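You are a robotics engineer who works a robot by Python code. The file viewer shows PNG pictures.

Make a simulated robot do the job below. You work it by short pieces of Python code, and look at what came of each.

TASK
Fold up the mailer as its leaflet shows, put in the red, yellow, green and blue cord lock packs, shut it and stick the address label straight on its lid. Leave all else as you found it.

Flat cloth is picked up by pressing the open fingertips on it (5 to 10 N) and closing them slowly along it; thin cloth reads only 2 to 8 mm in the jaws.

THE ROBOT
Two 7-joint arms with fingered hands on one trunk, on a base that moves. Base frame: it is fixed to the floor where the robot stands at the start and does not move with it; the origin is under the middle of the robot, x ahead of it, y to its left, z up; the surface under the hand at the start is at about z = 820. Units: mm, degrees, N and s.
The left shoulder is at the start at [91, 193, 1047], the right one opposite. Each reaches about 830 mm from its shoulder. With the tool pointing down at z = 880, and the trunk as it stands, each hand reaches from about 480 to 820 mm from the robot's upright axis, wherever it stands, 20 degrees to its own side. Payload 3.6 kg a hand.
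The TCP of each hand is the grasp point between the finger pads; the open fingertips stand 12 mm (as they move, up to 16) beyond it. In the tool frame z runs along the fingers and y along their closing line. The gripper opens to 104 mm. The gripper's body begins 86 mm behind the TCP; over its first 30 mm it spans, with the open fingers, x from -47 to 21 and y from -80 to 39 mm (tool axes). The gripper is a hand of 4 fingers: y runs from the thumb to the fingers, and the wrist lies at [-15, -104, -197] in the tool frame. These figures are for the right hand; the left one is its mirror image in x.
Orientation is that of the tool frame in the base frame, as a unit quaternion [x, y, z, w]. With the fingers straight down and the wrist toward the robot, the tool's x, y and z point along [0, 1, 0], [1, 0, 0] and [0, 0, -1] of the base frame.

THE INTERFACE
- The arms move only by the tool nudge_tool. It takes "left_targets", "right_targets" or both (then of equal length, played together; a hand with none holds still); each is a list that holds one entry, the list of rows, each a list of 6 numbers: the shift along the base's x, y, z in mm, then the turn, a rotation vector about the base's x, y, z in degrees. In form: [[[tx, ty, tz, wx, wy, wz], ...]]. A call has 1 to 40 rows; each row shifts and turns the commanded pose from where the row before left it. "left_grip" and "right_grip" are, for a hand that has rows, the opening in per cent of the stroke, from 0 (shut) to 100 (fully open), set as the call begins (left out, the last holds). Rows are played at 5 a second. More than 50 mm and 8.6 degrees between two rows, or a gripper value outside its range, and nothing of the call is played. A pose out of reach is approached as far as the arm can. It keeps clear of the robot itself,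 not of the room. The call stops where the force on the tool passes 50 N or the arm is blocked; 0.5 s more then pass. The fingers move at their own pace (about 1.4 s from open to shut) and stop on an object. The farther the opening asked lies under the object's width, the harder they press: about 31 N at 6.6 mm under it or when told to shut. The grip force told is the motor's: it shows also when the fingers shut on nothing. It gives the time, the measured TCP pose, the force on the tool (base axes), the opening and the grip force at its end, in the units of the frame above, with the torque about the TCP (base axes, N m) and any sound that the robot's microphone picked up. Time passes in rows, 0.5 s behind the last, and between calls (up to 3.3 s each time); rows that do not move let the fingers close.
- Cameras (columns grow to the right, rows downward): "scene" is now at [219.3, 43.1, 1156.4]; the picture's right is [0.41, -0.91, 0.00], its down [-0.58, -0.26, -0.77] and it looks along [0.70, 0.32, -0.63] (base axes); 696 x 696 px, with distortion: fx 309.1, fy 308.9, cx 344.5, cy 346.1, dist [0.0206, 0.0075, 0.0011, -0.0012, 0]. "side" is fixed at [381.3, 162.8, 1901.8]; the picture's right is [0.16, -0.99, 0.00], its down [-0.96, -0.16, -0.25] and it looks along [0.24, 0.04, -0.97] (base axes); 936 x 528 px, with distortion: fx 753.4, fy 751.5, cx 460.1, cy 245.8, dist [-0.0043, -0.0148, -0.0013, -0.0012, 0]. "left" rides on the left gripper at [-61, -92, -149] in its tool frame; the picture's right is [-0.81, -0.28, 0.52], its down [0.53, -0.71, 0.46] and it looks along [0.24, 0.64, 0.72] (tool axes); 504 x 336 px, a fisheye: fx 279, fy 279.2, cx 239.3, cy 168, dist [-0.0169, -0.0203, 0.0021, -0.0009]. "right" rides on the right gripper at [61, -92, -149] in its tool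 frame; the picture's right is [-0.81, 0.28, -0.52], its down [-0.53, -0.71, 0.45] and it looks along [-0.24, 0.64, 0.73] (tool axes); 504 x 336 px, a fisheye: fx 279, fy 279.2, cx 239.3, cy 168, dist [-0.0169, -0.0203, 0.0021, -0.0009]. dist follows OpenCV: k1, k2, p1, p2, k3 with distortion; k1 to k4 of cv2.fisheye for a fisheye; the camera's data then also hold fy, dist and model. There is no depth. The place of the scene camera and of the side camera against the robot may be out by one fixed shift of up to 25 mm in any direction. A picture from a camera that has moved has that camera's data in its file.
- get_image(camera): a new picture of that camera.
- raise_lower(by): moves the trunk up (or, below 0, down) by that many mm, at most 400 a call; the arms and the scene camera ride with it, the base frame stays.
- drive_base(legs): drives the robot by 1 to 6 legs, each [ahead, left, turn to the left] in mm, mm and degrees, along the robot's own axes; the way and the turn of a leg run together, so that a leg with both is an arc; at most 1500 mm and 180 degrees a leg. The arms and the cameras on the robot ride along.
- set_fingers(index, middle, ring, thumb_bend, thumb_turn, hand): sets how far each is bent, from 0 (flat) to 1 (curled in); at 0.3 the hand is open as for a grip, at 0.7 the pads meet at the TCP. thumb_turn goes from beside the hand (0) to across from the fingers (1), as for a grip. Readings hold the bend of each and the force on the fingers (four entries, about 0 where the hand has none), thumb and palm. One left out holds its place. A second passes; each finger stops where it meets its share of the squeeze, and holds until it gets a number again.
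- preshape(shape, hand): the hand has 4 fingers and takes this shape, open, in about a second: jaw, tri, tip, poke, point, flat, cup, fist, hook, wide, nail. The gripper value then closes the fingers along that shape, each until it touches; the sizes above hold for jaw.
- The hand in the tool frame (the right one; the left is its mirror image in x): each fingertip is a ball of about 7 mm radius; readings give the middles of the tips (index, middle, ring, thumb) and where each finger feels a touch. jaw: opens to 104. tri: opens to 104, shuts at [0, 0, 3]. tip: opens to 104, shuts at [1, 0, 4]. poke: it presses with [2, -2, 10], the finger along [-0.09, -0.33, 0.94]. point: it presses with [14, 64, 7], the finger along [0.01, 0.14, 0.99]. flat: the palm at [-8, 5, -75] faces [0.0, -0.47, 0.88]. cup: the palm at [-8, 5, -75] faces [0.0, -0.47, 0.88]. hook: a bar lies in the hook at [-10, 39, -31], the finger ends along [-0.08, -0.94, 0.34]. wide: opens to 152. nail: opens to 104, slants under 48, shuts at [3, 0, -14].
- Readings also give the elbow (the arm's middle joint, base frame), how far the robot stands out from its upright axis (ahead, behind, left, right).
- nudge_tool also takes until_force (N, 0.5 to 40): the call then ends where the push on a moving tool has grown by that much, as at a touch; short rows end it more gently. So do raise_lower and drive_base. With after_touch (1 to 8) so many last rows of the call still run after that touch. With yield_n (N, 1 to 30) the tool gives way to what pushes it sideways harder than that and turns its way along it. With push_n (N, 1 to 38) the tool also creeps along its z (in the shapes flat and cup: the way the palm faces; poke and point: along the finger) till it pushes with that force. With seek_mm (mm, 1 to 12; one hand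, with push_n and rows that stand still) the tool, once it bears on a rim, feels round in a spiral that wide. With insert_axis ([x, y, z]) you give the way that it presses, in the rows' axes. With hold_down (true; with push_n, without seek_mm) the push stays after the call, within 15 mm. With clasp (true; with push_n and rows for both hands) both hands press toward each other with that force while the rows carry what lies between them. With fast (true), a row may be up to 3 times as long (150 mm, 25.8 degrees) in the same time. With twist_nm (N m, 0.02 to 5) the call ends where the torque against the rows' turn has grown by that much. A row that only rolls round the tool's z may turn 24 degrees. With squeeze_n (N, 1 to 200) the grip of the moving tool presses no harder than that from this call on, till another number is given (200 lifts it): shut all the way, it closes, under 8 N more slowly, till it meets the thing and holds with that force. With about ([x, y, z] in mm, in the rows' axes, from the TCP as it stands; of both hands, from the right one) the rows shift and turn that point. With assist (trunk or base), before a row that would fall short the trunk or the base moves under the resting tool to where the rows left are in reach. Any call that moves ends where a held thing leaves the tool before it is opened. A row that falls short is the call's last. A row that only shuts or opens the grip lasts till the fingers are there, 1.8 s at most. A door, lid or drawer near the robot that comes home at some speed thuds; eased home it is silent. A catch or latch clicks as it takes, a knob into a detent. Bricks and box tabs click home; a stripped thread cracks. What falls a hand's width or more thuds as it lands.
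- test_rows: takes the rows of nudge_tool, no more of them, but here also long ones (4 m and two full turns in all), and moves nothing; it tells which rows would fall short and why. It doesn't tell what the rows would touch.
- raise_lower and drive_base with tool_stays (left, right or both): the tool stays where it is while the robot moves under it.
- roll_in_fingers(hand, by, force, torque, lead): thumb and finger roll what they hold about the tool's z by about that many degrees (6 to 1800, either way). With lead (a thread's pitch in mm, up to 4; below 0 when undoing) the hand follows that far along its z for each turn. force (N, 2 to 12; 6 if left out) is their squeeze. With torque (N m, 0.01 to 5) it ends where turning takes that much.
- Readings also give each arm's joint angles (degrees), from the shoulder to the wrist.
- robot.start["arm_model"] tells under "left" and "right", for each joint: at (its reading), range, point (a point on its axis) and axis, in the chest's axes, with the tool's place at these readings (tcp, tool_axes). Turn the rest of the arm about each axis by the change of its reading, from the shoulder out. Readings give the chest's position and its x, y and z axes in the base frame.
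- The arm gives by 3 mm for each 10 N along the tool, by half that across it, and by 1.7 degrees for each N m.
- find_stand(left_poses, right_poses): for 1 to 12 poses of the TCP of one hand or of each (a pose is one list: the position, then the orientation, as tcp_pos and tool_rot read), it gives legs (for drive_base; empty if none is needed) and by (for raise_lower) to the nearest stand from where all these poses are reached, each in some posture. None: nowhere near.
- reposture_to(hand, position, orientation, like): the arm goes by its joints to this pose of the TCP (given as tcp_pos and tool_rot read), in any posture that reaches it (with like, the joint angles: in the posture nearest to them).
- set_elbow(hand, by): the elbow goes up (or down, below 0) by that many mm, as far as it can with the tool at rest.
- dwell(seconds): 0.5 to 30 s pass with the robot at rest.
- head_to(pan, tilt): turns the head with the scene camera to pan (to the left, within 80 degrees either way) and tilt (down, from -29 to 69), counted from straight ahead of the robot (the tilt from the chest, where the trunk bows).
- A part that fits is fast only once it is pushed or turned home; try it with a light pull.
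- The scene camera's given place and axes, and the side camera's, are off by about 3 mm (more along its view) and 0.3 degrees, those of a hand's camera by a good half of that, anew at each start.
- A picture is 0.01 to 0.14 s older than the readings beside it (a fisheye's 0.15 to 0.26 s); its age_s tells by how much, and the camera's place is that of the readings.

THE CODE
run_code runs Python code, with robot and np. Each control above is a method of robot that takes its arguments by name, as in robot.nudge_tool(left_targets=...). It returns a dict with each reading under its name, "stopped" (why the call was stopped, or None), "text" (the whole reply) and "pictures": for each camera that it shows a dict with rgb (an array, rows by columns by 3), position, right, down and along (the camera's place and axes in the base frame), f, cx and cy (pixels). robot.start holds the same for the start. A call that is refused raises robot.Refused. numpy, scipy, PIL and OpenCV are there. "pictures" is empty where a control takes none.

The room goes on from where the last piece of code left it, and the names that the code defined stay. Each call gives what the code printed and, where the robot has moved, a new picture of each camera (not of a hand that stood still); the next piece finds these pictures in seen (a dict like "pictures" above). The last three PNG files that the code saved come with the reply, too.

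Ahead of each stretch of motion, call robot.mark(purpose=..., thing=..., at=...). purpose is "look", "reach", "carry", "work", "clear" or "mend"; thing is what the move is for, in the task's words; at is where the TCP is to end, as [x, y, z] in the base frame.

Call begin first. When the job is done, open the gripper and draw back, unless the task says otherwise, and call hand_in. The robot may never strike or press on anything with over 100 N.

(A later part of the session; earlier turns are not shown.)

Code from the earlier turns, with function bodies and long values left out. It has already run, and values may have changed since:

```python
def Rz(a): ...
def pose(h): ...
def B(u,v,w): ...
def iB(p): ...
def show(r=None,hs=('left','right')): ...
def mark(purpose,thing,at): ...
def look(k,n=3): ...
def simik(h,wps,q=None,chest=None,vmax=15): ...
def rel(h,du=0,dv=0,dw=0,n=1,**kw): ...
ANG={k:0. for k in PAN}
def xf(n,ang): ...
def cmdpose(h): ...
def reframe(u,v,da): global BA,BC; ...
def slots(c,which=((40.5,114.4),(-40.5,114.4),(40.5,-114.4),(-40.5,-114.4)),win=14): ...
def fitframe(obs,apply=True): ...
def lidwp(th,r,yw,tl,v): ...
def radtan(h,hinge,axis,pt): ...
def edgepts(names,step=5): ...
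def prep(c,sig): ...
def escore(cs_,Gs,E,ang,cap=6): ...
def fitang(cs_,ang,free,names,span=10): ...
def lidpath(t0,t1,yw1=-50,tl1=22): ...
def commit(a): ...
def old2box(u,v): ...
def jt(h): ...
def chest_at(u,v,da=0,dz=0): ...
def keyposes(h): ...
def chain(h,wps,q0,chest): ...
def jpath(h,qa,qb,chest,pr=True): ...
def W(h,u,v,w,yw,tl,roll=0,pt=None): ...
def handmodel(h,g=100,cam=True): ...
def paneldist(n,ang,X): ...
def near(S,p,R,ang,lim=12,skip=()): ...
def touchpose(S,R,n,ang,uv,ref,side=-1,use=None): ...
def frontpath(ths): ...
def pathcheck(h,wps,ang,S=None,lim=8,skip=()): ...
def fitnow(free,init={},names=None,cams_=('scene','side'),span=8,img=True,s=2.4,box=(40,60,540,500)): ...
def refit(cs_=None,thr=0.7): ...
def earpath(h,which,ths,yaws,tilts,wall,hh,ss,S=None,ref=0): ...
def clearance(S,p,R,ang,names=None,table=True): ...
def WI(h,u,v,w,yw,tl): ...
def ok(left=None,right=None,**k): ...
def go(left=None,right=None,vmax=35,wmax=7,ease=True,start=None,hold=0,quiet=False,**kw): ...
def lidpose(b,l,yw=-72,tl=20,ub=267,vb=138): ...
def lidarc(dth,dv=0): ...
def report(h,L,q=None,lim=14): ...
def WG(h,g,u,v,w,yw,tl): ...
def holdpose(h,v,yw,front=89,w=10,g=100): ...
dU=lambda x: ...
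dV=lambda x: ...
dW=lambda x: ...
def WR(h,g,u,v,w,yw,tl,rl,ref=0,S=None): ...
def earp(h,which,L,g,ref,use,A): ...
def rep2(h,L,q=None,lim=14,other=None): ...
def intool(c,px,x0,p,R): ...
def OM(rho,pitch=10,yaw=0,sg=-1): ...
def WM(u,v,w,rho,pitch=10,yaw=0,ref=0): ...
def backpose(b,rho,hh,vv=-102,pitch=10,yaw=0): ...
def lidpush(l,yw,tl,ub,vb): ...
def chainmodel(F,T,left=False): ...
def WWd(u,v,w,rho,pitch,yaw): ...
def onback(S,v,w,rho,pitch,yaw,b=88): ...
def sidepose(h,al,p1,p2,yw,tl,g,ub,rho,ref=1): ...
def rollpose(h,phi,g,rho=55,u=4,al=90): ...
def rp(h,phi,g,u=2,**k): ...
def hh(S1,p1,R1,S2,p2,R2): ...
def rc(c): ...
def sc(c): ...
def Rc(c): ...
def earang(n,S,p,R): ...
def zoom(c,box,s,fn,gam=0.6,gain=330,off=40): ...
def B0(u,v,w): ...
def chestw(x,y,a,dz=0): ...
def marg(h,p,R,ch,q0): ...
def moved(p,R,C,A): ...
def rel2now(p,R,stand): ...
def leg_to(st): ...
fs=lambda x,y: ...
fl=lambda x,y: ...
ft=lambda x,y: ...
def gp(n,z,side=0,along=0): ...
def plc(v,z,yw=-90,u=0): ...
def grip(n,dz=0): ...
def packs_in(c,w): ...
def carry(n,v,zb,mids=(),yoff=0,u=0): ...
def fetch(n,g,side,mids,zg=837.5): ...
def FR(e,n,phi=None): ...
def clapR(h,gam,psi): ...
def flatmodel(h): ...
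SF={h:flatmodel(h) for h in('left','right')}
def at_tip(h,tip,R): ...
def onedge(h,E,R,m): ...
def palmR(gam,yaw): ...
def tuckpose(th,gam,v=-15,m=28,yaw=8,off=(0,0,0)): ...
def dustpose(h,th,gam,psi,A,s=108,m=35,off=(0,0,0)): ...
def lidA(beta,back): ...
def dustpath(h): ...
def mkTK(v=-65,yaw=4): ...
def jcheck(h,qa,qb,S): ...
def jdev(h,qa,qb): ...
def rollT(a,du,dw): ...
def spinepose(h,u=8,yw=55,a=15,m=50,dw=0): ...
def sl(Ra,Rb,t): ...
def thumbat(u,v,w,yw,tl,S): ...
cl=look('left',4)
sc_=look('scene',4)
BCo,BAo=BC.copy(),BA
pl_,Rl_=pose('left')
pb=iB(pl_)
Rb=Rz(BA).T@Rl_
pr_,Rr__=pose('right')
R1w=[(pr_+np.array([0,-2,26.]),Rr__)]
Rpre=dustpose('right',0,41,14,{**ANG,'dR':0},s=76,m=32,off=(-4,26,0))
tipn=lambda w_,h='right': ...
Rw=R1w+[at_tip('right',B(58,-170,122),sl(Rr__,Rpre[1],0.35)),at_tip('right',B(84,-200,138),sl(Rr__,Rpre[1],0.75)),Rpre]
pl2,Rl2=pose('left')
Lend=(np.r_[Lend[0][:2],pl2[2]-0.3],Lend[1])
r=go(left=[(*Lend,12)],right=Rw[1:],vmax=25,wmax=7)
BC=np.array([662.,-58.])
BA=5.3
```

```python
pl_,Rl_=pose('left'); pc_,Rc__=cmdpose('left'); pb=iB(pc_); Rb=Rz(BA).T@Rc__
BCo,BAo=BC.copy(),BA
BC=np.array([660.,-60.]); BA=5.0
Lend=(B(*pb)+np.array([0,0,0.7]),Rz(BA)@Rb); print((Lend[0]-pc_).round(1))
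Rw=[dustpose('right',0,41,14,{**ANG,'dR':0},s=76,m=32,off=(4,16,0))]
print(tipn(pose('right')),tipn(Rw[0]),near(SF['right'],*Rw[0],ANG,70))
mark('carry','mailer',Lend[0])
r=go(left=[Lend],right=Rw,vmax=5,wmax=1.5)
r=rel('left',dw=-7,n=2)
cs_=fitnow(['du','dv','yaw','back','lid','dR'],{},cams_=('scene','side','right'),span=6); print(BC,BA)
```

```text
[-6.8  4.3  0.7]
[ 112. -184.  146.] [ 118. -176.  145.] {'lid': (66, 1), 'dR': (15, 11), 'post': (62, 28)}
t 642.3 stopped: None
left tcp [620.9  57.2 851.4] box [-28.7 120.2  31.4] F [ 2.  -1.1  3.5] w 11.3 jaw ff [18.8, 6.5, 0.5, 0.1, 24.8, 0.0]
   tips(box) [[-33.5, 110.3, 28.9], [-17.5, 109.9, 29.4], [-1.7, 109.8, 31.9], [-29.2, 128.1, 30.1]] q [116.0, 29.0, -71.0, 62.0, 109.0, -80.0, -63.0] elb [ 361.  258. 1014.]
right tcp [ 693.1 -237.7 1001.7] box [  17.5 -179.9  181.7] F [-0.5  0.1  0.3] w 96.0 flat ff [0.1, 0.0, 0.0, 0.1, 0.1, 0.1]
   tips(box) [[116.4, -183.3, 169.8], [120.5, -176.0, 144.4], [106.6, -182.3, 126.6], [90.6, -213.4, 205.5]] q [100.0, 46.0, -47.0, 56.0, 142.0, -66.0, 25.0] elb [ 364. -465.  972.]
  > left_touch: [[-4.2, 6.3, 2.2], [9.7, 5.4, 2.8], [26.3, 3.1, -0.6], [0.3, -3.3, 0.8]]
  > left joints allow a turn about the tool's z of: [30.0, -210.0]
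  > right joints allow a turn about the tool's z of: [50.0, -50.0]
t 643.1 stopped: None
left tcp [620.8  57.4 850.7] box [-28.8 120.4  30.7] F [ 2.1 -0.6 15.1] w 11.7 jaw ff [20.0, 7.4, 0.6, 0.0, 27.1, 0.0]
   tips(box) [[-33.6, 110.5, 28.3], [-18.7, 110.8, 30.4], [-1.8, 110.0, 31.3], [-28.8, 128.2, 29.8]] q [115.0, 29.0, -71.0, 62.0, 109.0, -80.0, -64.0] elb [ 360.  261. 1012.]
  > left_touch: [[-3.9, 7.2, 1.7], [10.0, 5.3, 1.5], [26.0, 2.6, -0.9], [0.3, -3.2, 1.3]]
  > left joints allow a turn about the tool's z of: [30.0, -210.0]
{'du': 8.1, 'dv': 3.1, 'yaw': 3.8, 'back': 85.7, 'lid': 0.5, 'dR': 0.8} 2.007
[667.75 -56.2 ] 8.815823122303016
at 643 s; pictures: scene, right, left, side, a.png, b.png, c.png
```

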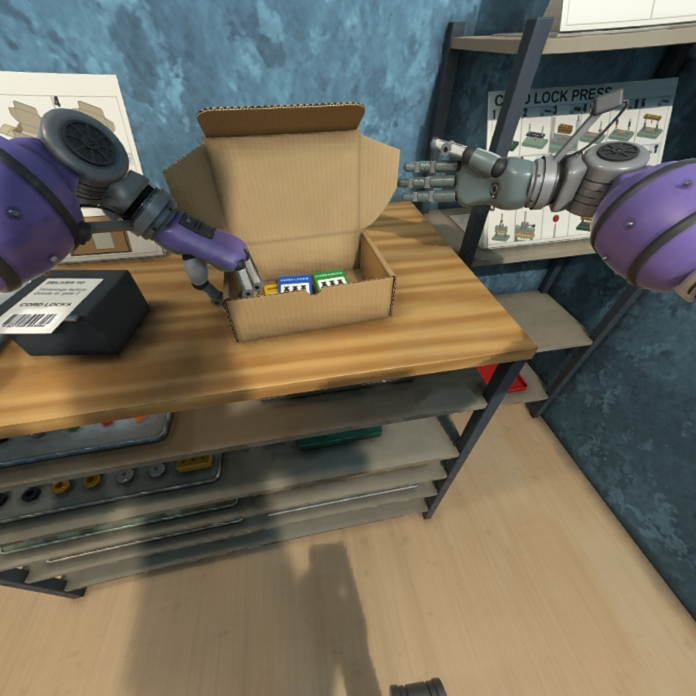

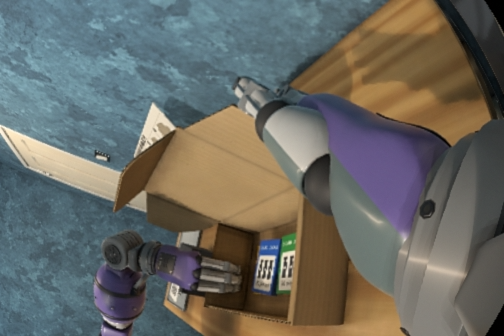

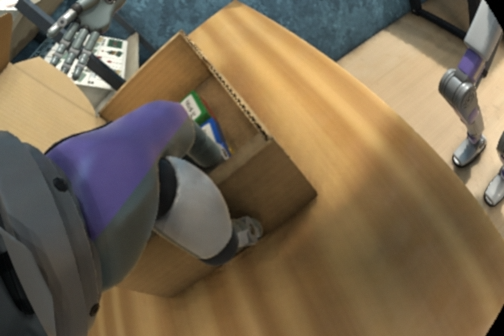

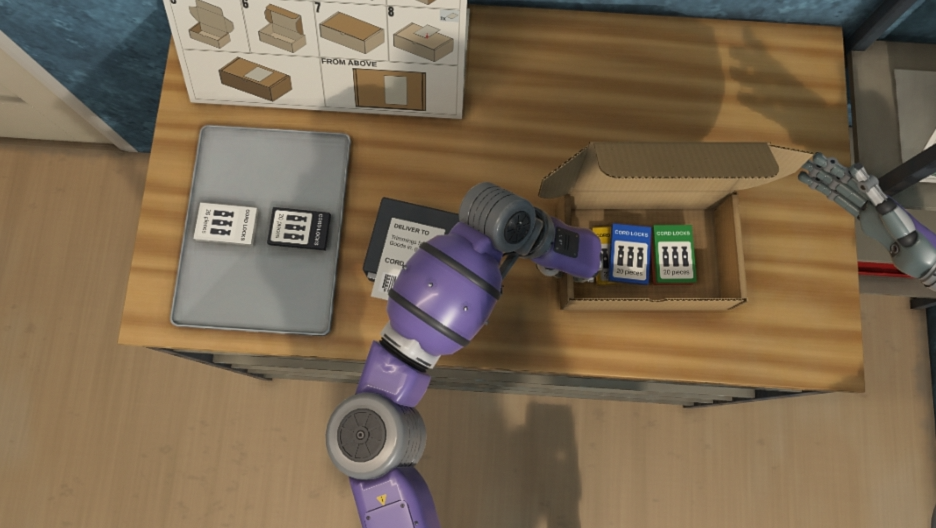

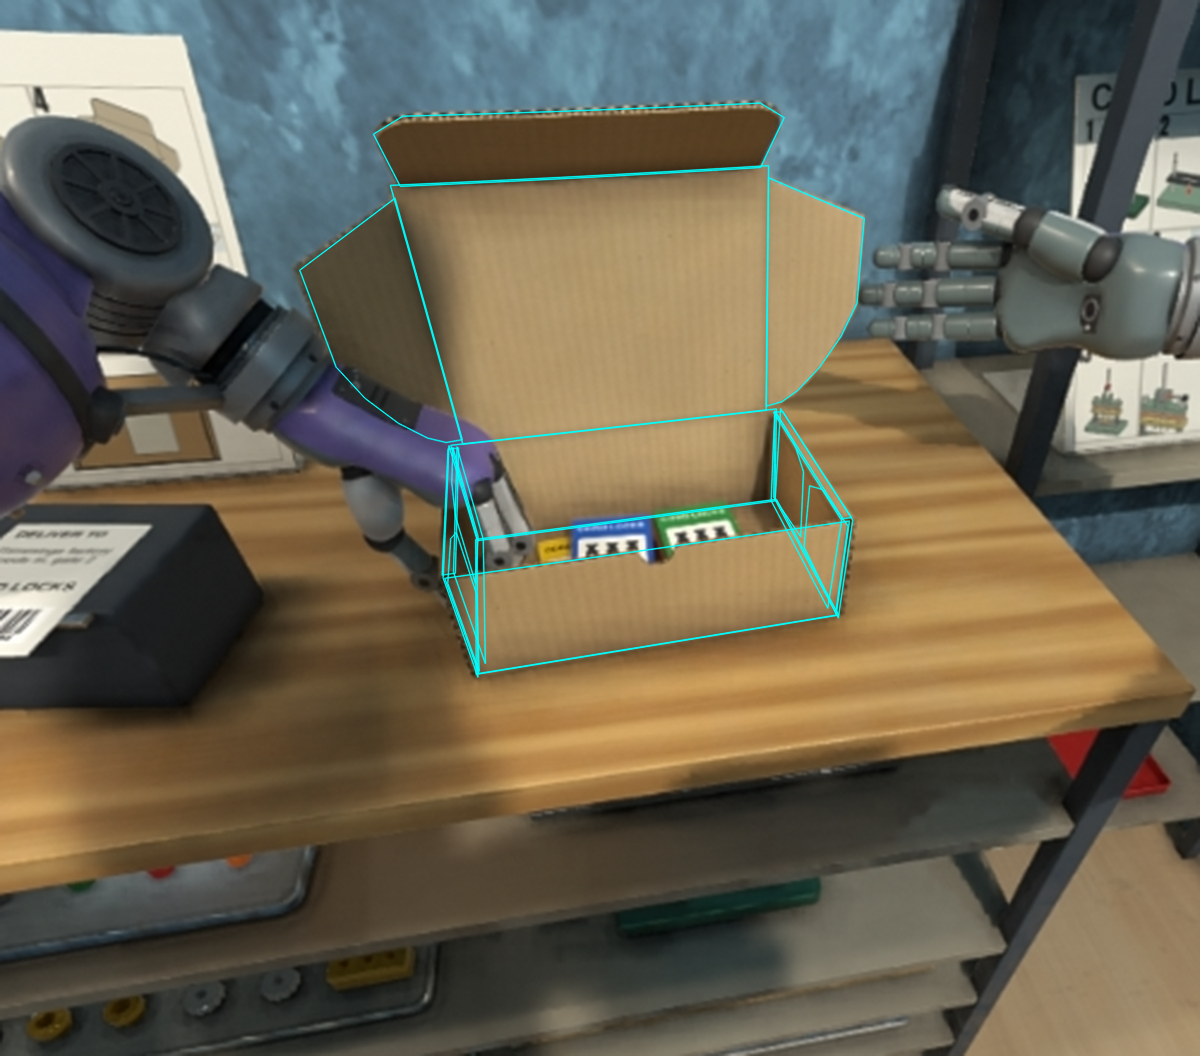

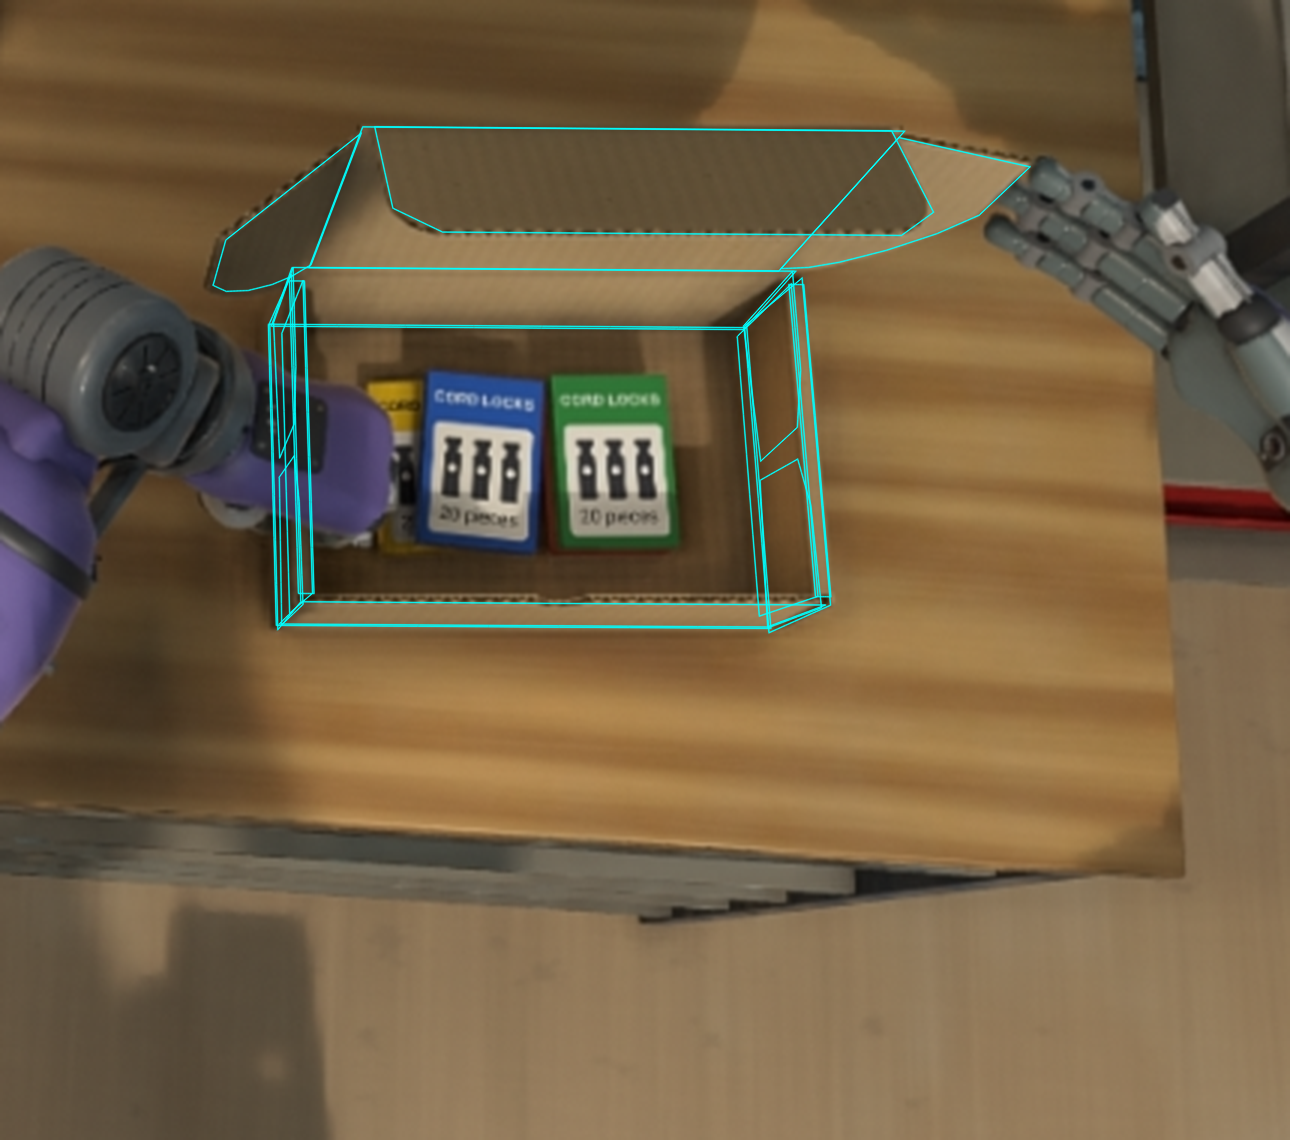

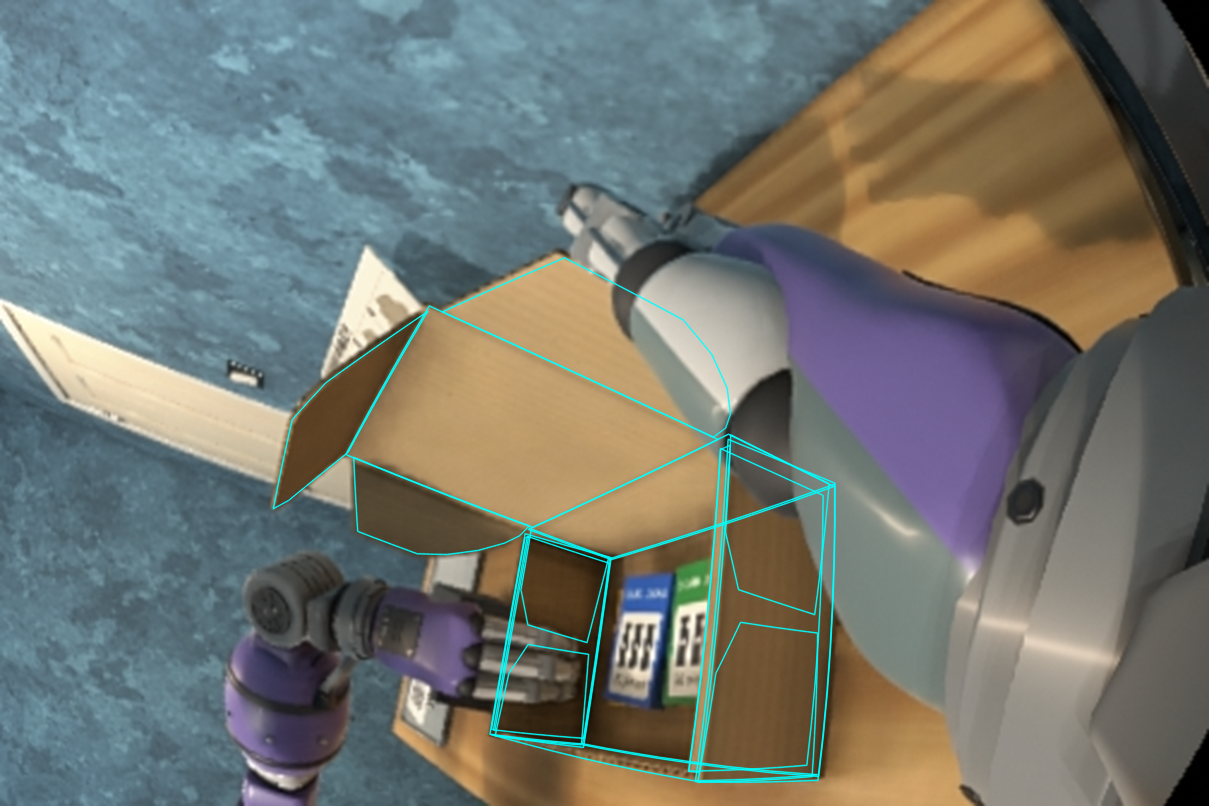

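```python
A0_={**ANG,'dR':0}; A={**ANG,'back':89,'lid':4,'dR':0}; A2={**ANG,'back':90,'lid':7,'dR':0}
pc_,Rc__=cmdpose('left')
Rw=[dustpose('right',0,41,14,A0_,s=74,m=22,off=(5,10,0)),dustpose('right',0,41,14,A0_,s=74,m=33,off=(2,1,0))]
print([tipn(w_).tolist() for w_ in [pose('right')]+Rw],near(SF['right'],*Rw[1],ANG,70))
mark('reach','right dust flap of the mailer',Rw[-1][0])
r=go(left=[(pc_+np.array([0,0,-5.]),Rc__)],right=Rw,vmax=10,wmax=3)
Rw=[dustpose('right',5,41,14,A,s=74,m=35,off=(0,-3,0)),dustpose('right',18,40,14,A2,s=73,m=38,off=(0,-4,0)),dustpose('right',34,36,14,A2,s=72,m=38,off=(0,-5,0))]
print([tipn(w_).tolist() for w_ in Rw])
mark('work','right dust flap of the mailer',Rw[-1][0])
r=go(right=Rw,vmax=8,wmax=3); show(hs=['left'])
cs_=fitnow(['back','lid','dR','du','dv','yaw'],dict(back=90,lid=7,dR=25),cams_=('scene','side','right'),span=12); print(BC,BA)
```

```text
[[96.0, -186.0, 145.0], [113.0, -177.0, 145.0], [118.0, -160.0, 143.0]] {'back': (65, 2), 'lid': (52, 1), 'eBR': (66, 2), 'dR': (3, 12), 'oR': (63, 2), 'sR': (64, 2), 'iR': (69, 2), 'post': (59, 29)}
t 645.2 stopped: None
left tcp [620.3  57.3 849.9] box [-29.5 119.4  29.9] F [-0.2  3.8 23.9] w 10.8 jaw ff [16.6, 6.9, 2.3, 0.0, 29.3, 0.1]
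   tips(box) [[-33.0, 108.7, 27.0], [-18.6, 108.8, 28.4], [-3.4, 108.5, 31.5], [-30.1, 126.8, 29.3]] q [115.0, 29.0, -71.0, 62.0, 109.0, -80.0, -64.0] elb [ 358.  260. 1014.]
right tcp [ 711.5 -215.1  998.2] box [  18.9 -163.7  178.2] F [-0.7 -0.3  0.6] w 96.0 flat ff [0.0, 0.1, 0.0, 0.0, 0.0, 0.0]
   tips(box) [[117.7, -167.1, 166.0], [121.8, -159.7, 140.6], [107.9, -165.9, 122.8], [92.0, -197.4, 201.6]] q [106.0, 36.0, -48.0, 38.0, 139.0, -75.0, 20.0] elb [ 396. -416.  986.]
  > left_touch: [[-2.8, 6.2, 3.0], [11.0, 4.6, 1.4], [25.7, 3.4, -1.4], [-0.2, -3.0, -0.1]]
  > left joints allow a turn about the tool's z of: [30.0, -210.0]
  > right joints allow a turn about the tool's z of: [30.0, -30.0]
[[99.0, -155.0, 142.0], [80.0, -150.0, 138.0], [66.0, -143.0, 135.0]]
t 647.8 stopped: None
right tcp [ 654.3 -201.5  992.3] box [ -35.6 -141.5  172.3] F [ 2.  -2.7  0.5] w 96.0 flat ff [0.0, 0.0, 2.7, 0.0, 0.0, 0.0]
   tips(box) [[62.6, -154.2, 160.9], [66.2, -147.5, 136.6], [53.7, -153.6, 116.5], [34.1, -181.1, 197.1]] q [91.0, 52.0, -45.0, 76.0, 139.0, -53.0, 31.0] elb [ 330. -487.  956.]
  > left_touch: [[-2.6, 7.3, 2.7], [11.1, 4.6, 1.7], [25.4, 3.1, -1.0], [-0.2, -2.7, 0.6]]
  > right_touch: [-, -, [-34.9, 91.5, -22.9], -]
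  > right joints allow a turn about the tool's z of: [80.0, -80.0]
t 647.8 stopped: None
left tcp [620.3  57.3 849.7] box [-29.5 119.4  29.7] F [ 0.   3.3 21.8] w 10.8 jaw ff [16.5, 7.0, 2.4, 0.0, 29.1, 0.0]
   tips(box) [[-33.0, 108.7, 26.8], [-18.6, 108.8, 28.2], [-3.3, 108.5, 31.2], [-30.1, 126.8, 29.1]] q [115.0, 29.0, -71.0, 62.0, 109.0, -80.0, -64.0] elb [ 358.  260. 1014.]
  > left_touch: [[-2.6, 7.3, 2.7], [11.1, 4.6, 1.7], [25.4, 3.1, -1.0], [-0.2, -2.7, 0.6]]
  > right_touch: [-, -, [-34.9, 91.5, -22.9], -]
  > right joints allow a turn about the tool's z of: [80.0, -80.0]
{'back': 90.2, 'lid': 6.7, 'dR': 31.4, 'du': -0.7, 'dv': 0.9, 'yaw': 0.5} 1.897
[666.87 -55.41] 9.338292177880671
at 648 s; pictures: scene, right, side, a.png, b.png, c.png
```

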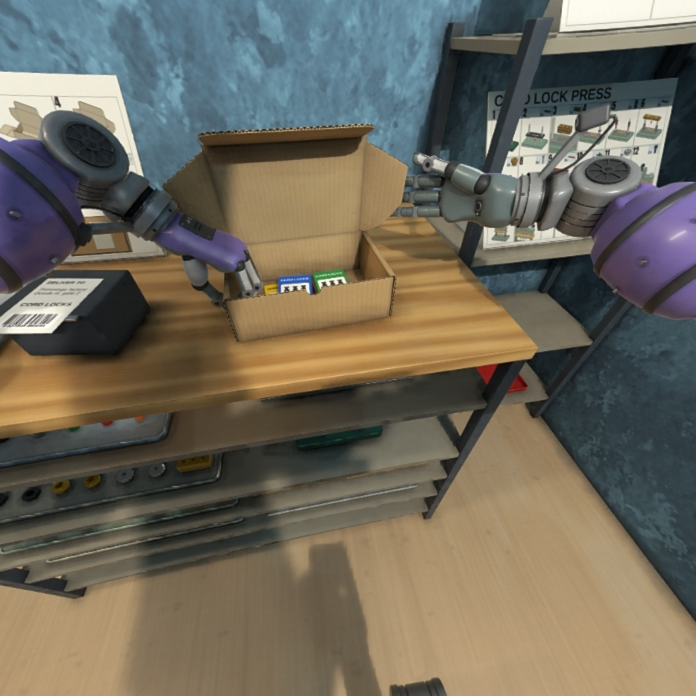

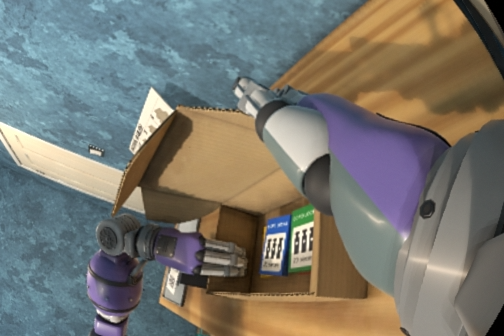

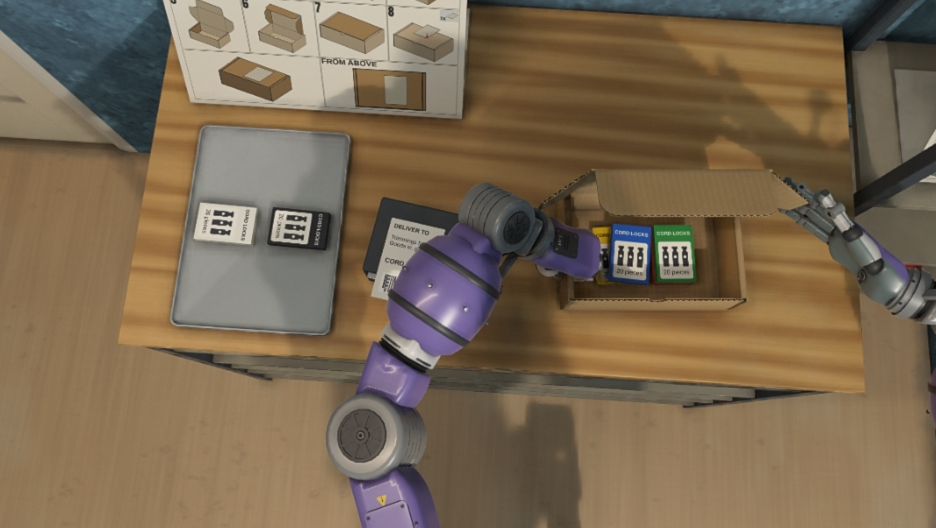

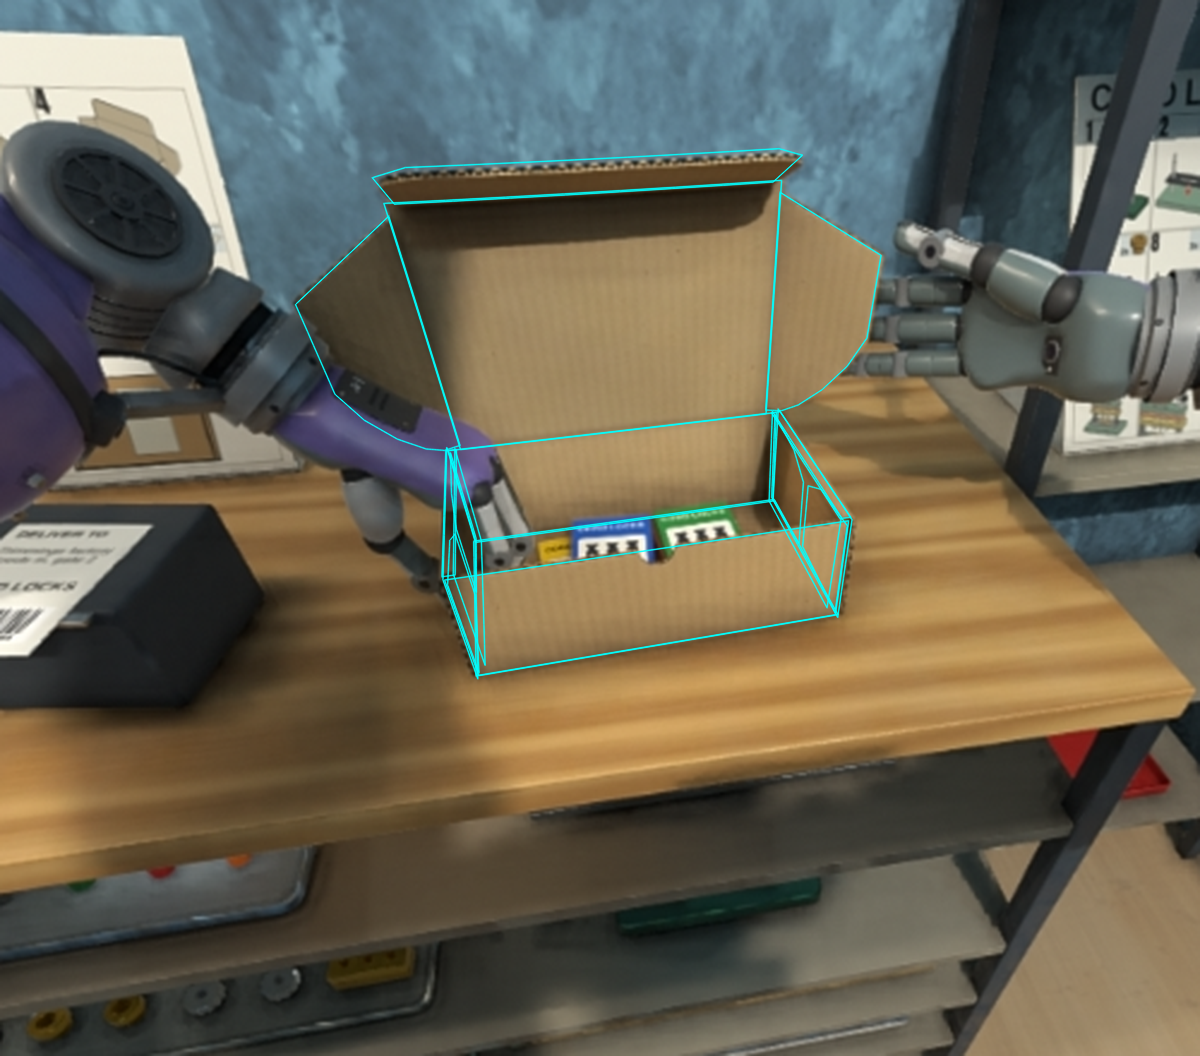

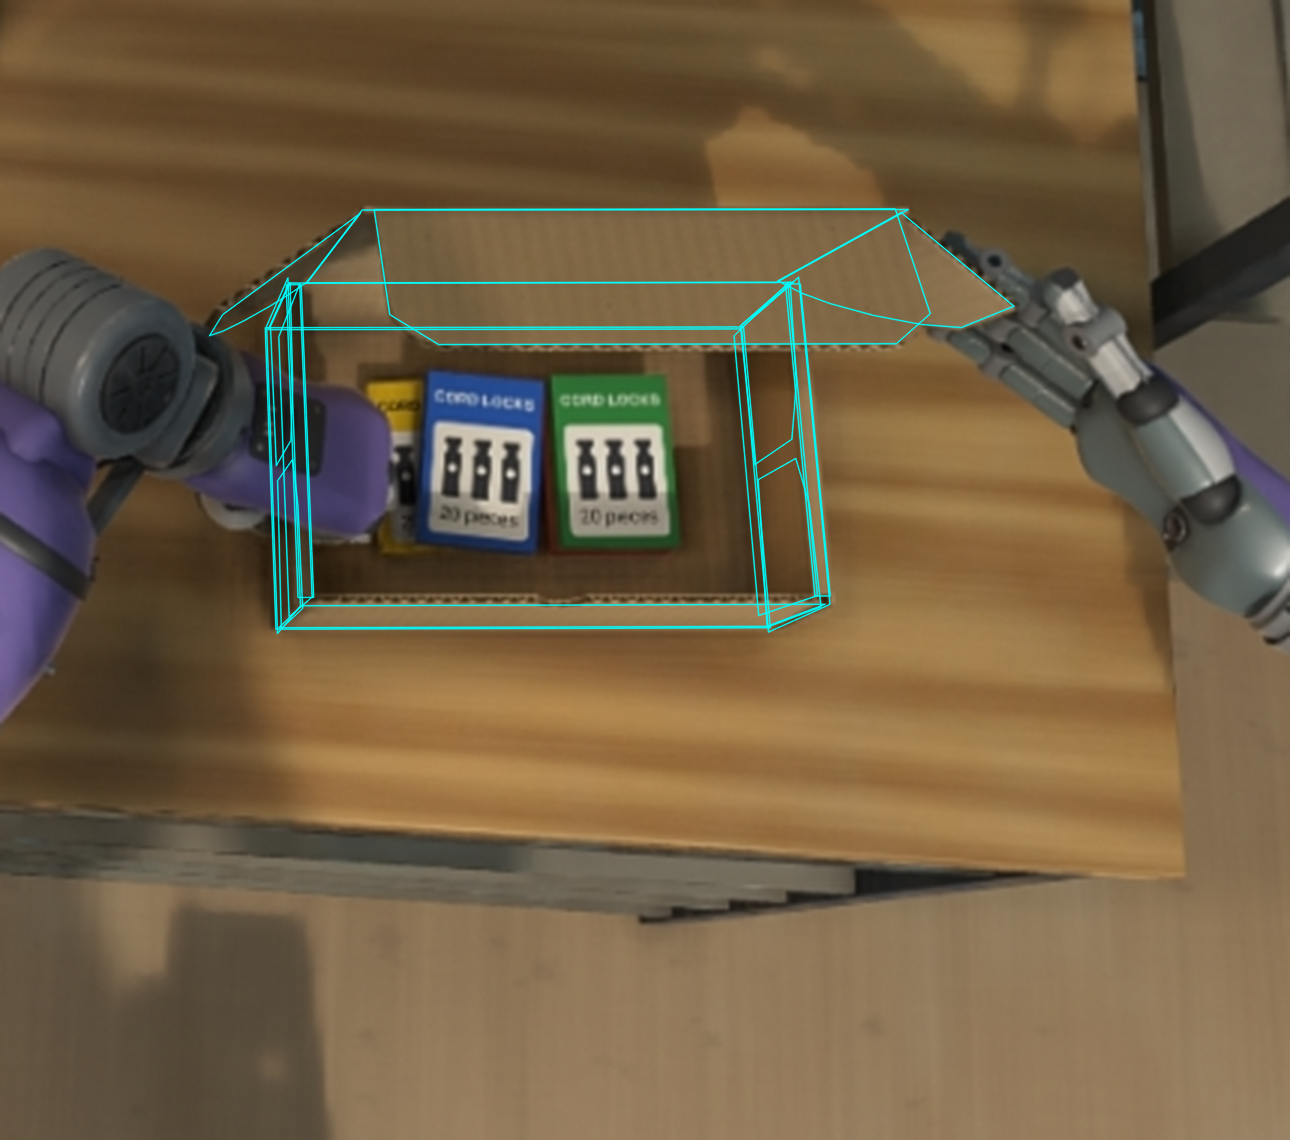

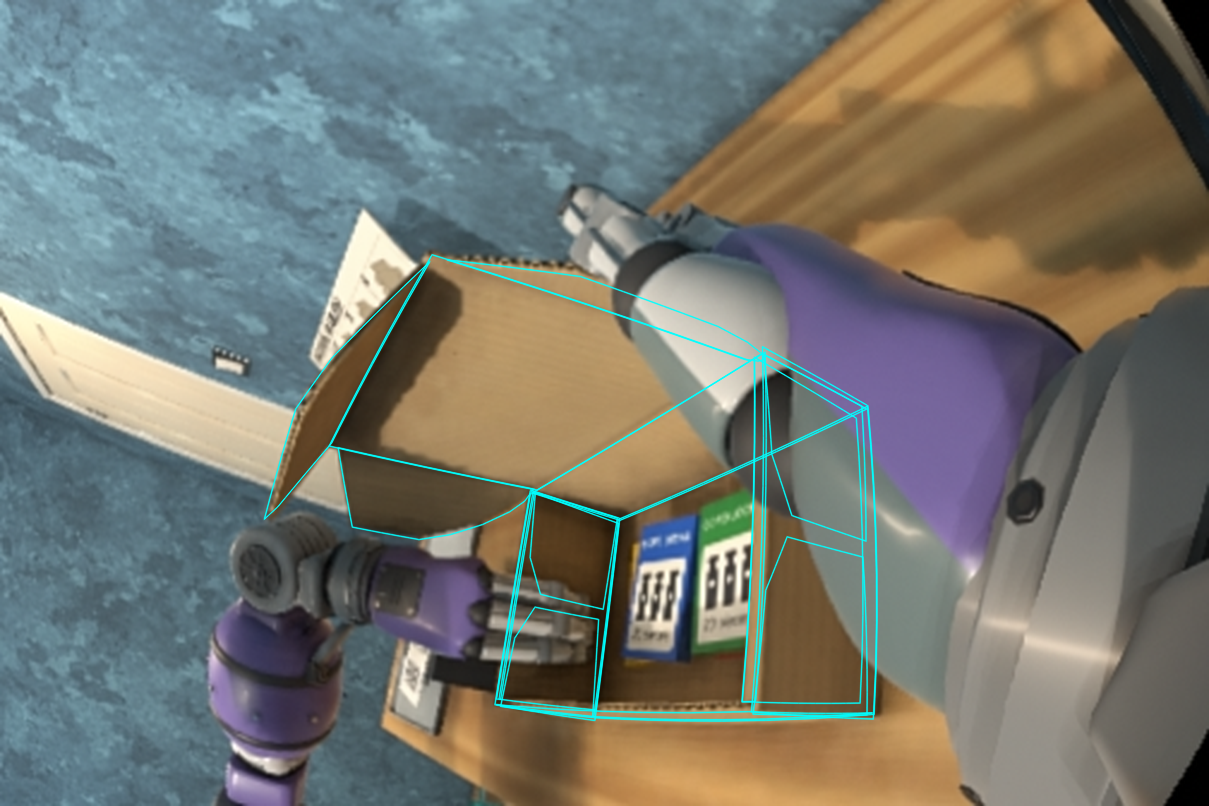

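```python
A={**ANG,'back':90,'lid':5}; Ar={**ANG,'back':86,'lid':2}
Rw=[dustpose('right',t,g,14,A,s=s_,m=m_,off=(0,-5,0)) for t,g,s_,m_ in((50,31,76,34),(68,26,82,30))]
Rb_=[dustpose('right',37,24,16,Ar,s=90,m=24,off=(0,10,0))]
print([tipn(w_).tolist() for w_ in Rw+Rb_],simik('right',Rw+Rb_))
mark('work','right dust flap of the mailer',Rw[-1][0])
r=go(right=Rw,vmax=9,wmax=3)
cs_=fitnow(['back','lid','dR'],dict(back=90,lid=5,dR=66),cams_=('scene','side','right'),span=8,img=False)
mark('clear','right dust flap of the mailer',Rb_[-1][0])
r=go(right=Rb_,vmax=14,wmax=3)
mark('clear','left wall of the mailer',pose('left')[0]+np.array([0,0,2.]))
r=rel('left',dv=0.5,dw=12,n=4,left_grip=17)
cs_=fitnow(['back','lid','dR','dL','du','dv','yaw'],dict(back=86,lid=2,dR=37),cams_=('scene','side','right'),span=6); print(BC,BA)
zoom(look('right',4),(150,180,360,330),5,'c.png')
```

```text
[[52.0, -136.0, 140.0], [40.0, -126.0, 155.0], [69.0, -169.0, 160.0]] (array([ 82.,  47., -23.,  88., 106., -53.,  59.]), np.float64(0.0), array([ 322., -478.,  920.]))
t 650.0 stopped: None
right tcp [ 623.3 -165.8 1010.2] box [ -60.9 -101.9  190.2] F [ 1.8 -2.4 -0.3] w 96.0 flat ff [0.1, 0.1, 2.0, 0.0, 0.1, 0.1]
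   tips(box) [[33.9, -130.4, 179.1], [38.3, -126.2, 154.4], [24.2, -128.6, 134.8], [1.7, -151.1, 216.4]] q [92.0, 61.0, -52.0, 100.0, 127.0, -31.0, 51.0] elb [ 300. -524.  979.]
  > left_touch: [[-3.2, 7.9, 2.4], [11.3, 4.5, 1.6], [26.6, 4.5, -1.5], [0.8, -2.5, 0.5]]
  > right_touch: [-, -, [-33.1, 96.4, -17.4], -]
  > right joints allow a turn about the tool's z of: [120.0, -120.0]
{'back': 89.5, 'lid': 2.8, 'dR': 73.4} 1.7
t 651.7 stopped: None
right tcp [ 664.2 -200.9 1020.8] box [ -26.2 -143.1  200.8] F [0.1 0.5 0.4] w 96.0 flat ff [0.0, 0.0, 0.1, 0.1, 0.0, 0.0]
   tips(box) [[67.2, -174.7, 186.7], [70.9, -170.9, 161.8], [57.5, -175.4, 144.0], [35.7, -194.1, 225.2]] q [96.0, 58.0, -50.0, 88.0, 128.0, -40.0, 49.0] elb [ 312. -514.  981.]
  > left_touch: [[-3.1, 7.1, 2.7], [10.3, 5.5, 1.7], [27.1, 3.5, -1.1], [0.0, -3.0, 0.1]]
  > right joints allow a turn about the tool's z of: [90.0, -100.0]
t 652.8 stopped: None
left tcp [619.5  58.4 848.2] box [-28.3 120.   28.2] F [ 0.5  0.3 -0.8] w 19.1 jaw ff [0.7, 0.0, 0.0, 0.0, 0.2, 0.1]
   tips(box) [[-31.3, 105.8, 25.2], [-17.1, 106.0, 25.1], [-3.3, 105.1, 28.6], [-27.3, 129.7, 28.4]] q [116.0, 29.0, -73.0, 62.0, 110.0, -80.0, -64.0] elb [ 360.  265. 1013.]
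  > left_touch: [[-0.4, 9.7, 2.8], -, -, -]
  > left joints allow a turn about the tool's z of: [30.0, -210.0]
{'back': 87.0, 'lid': 3.3, 'dR': 37.6, 'dL': 34.6, 'du': -0.9, 'dv': 0.4, 'yaw': -1.0} 1.983
[665.94 -55.15] 8.289168975826332
at 653 s; pictures: scene, right, left, side, a.png, b.png, c.png
```

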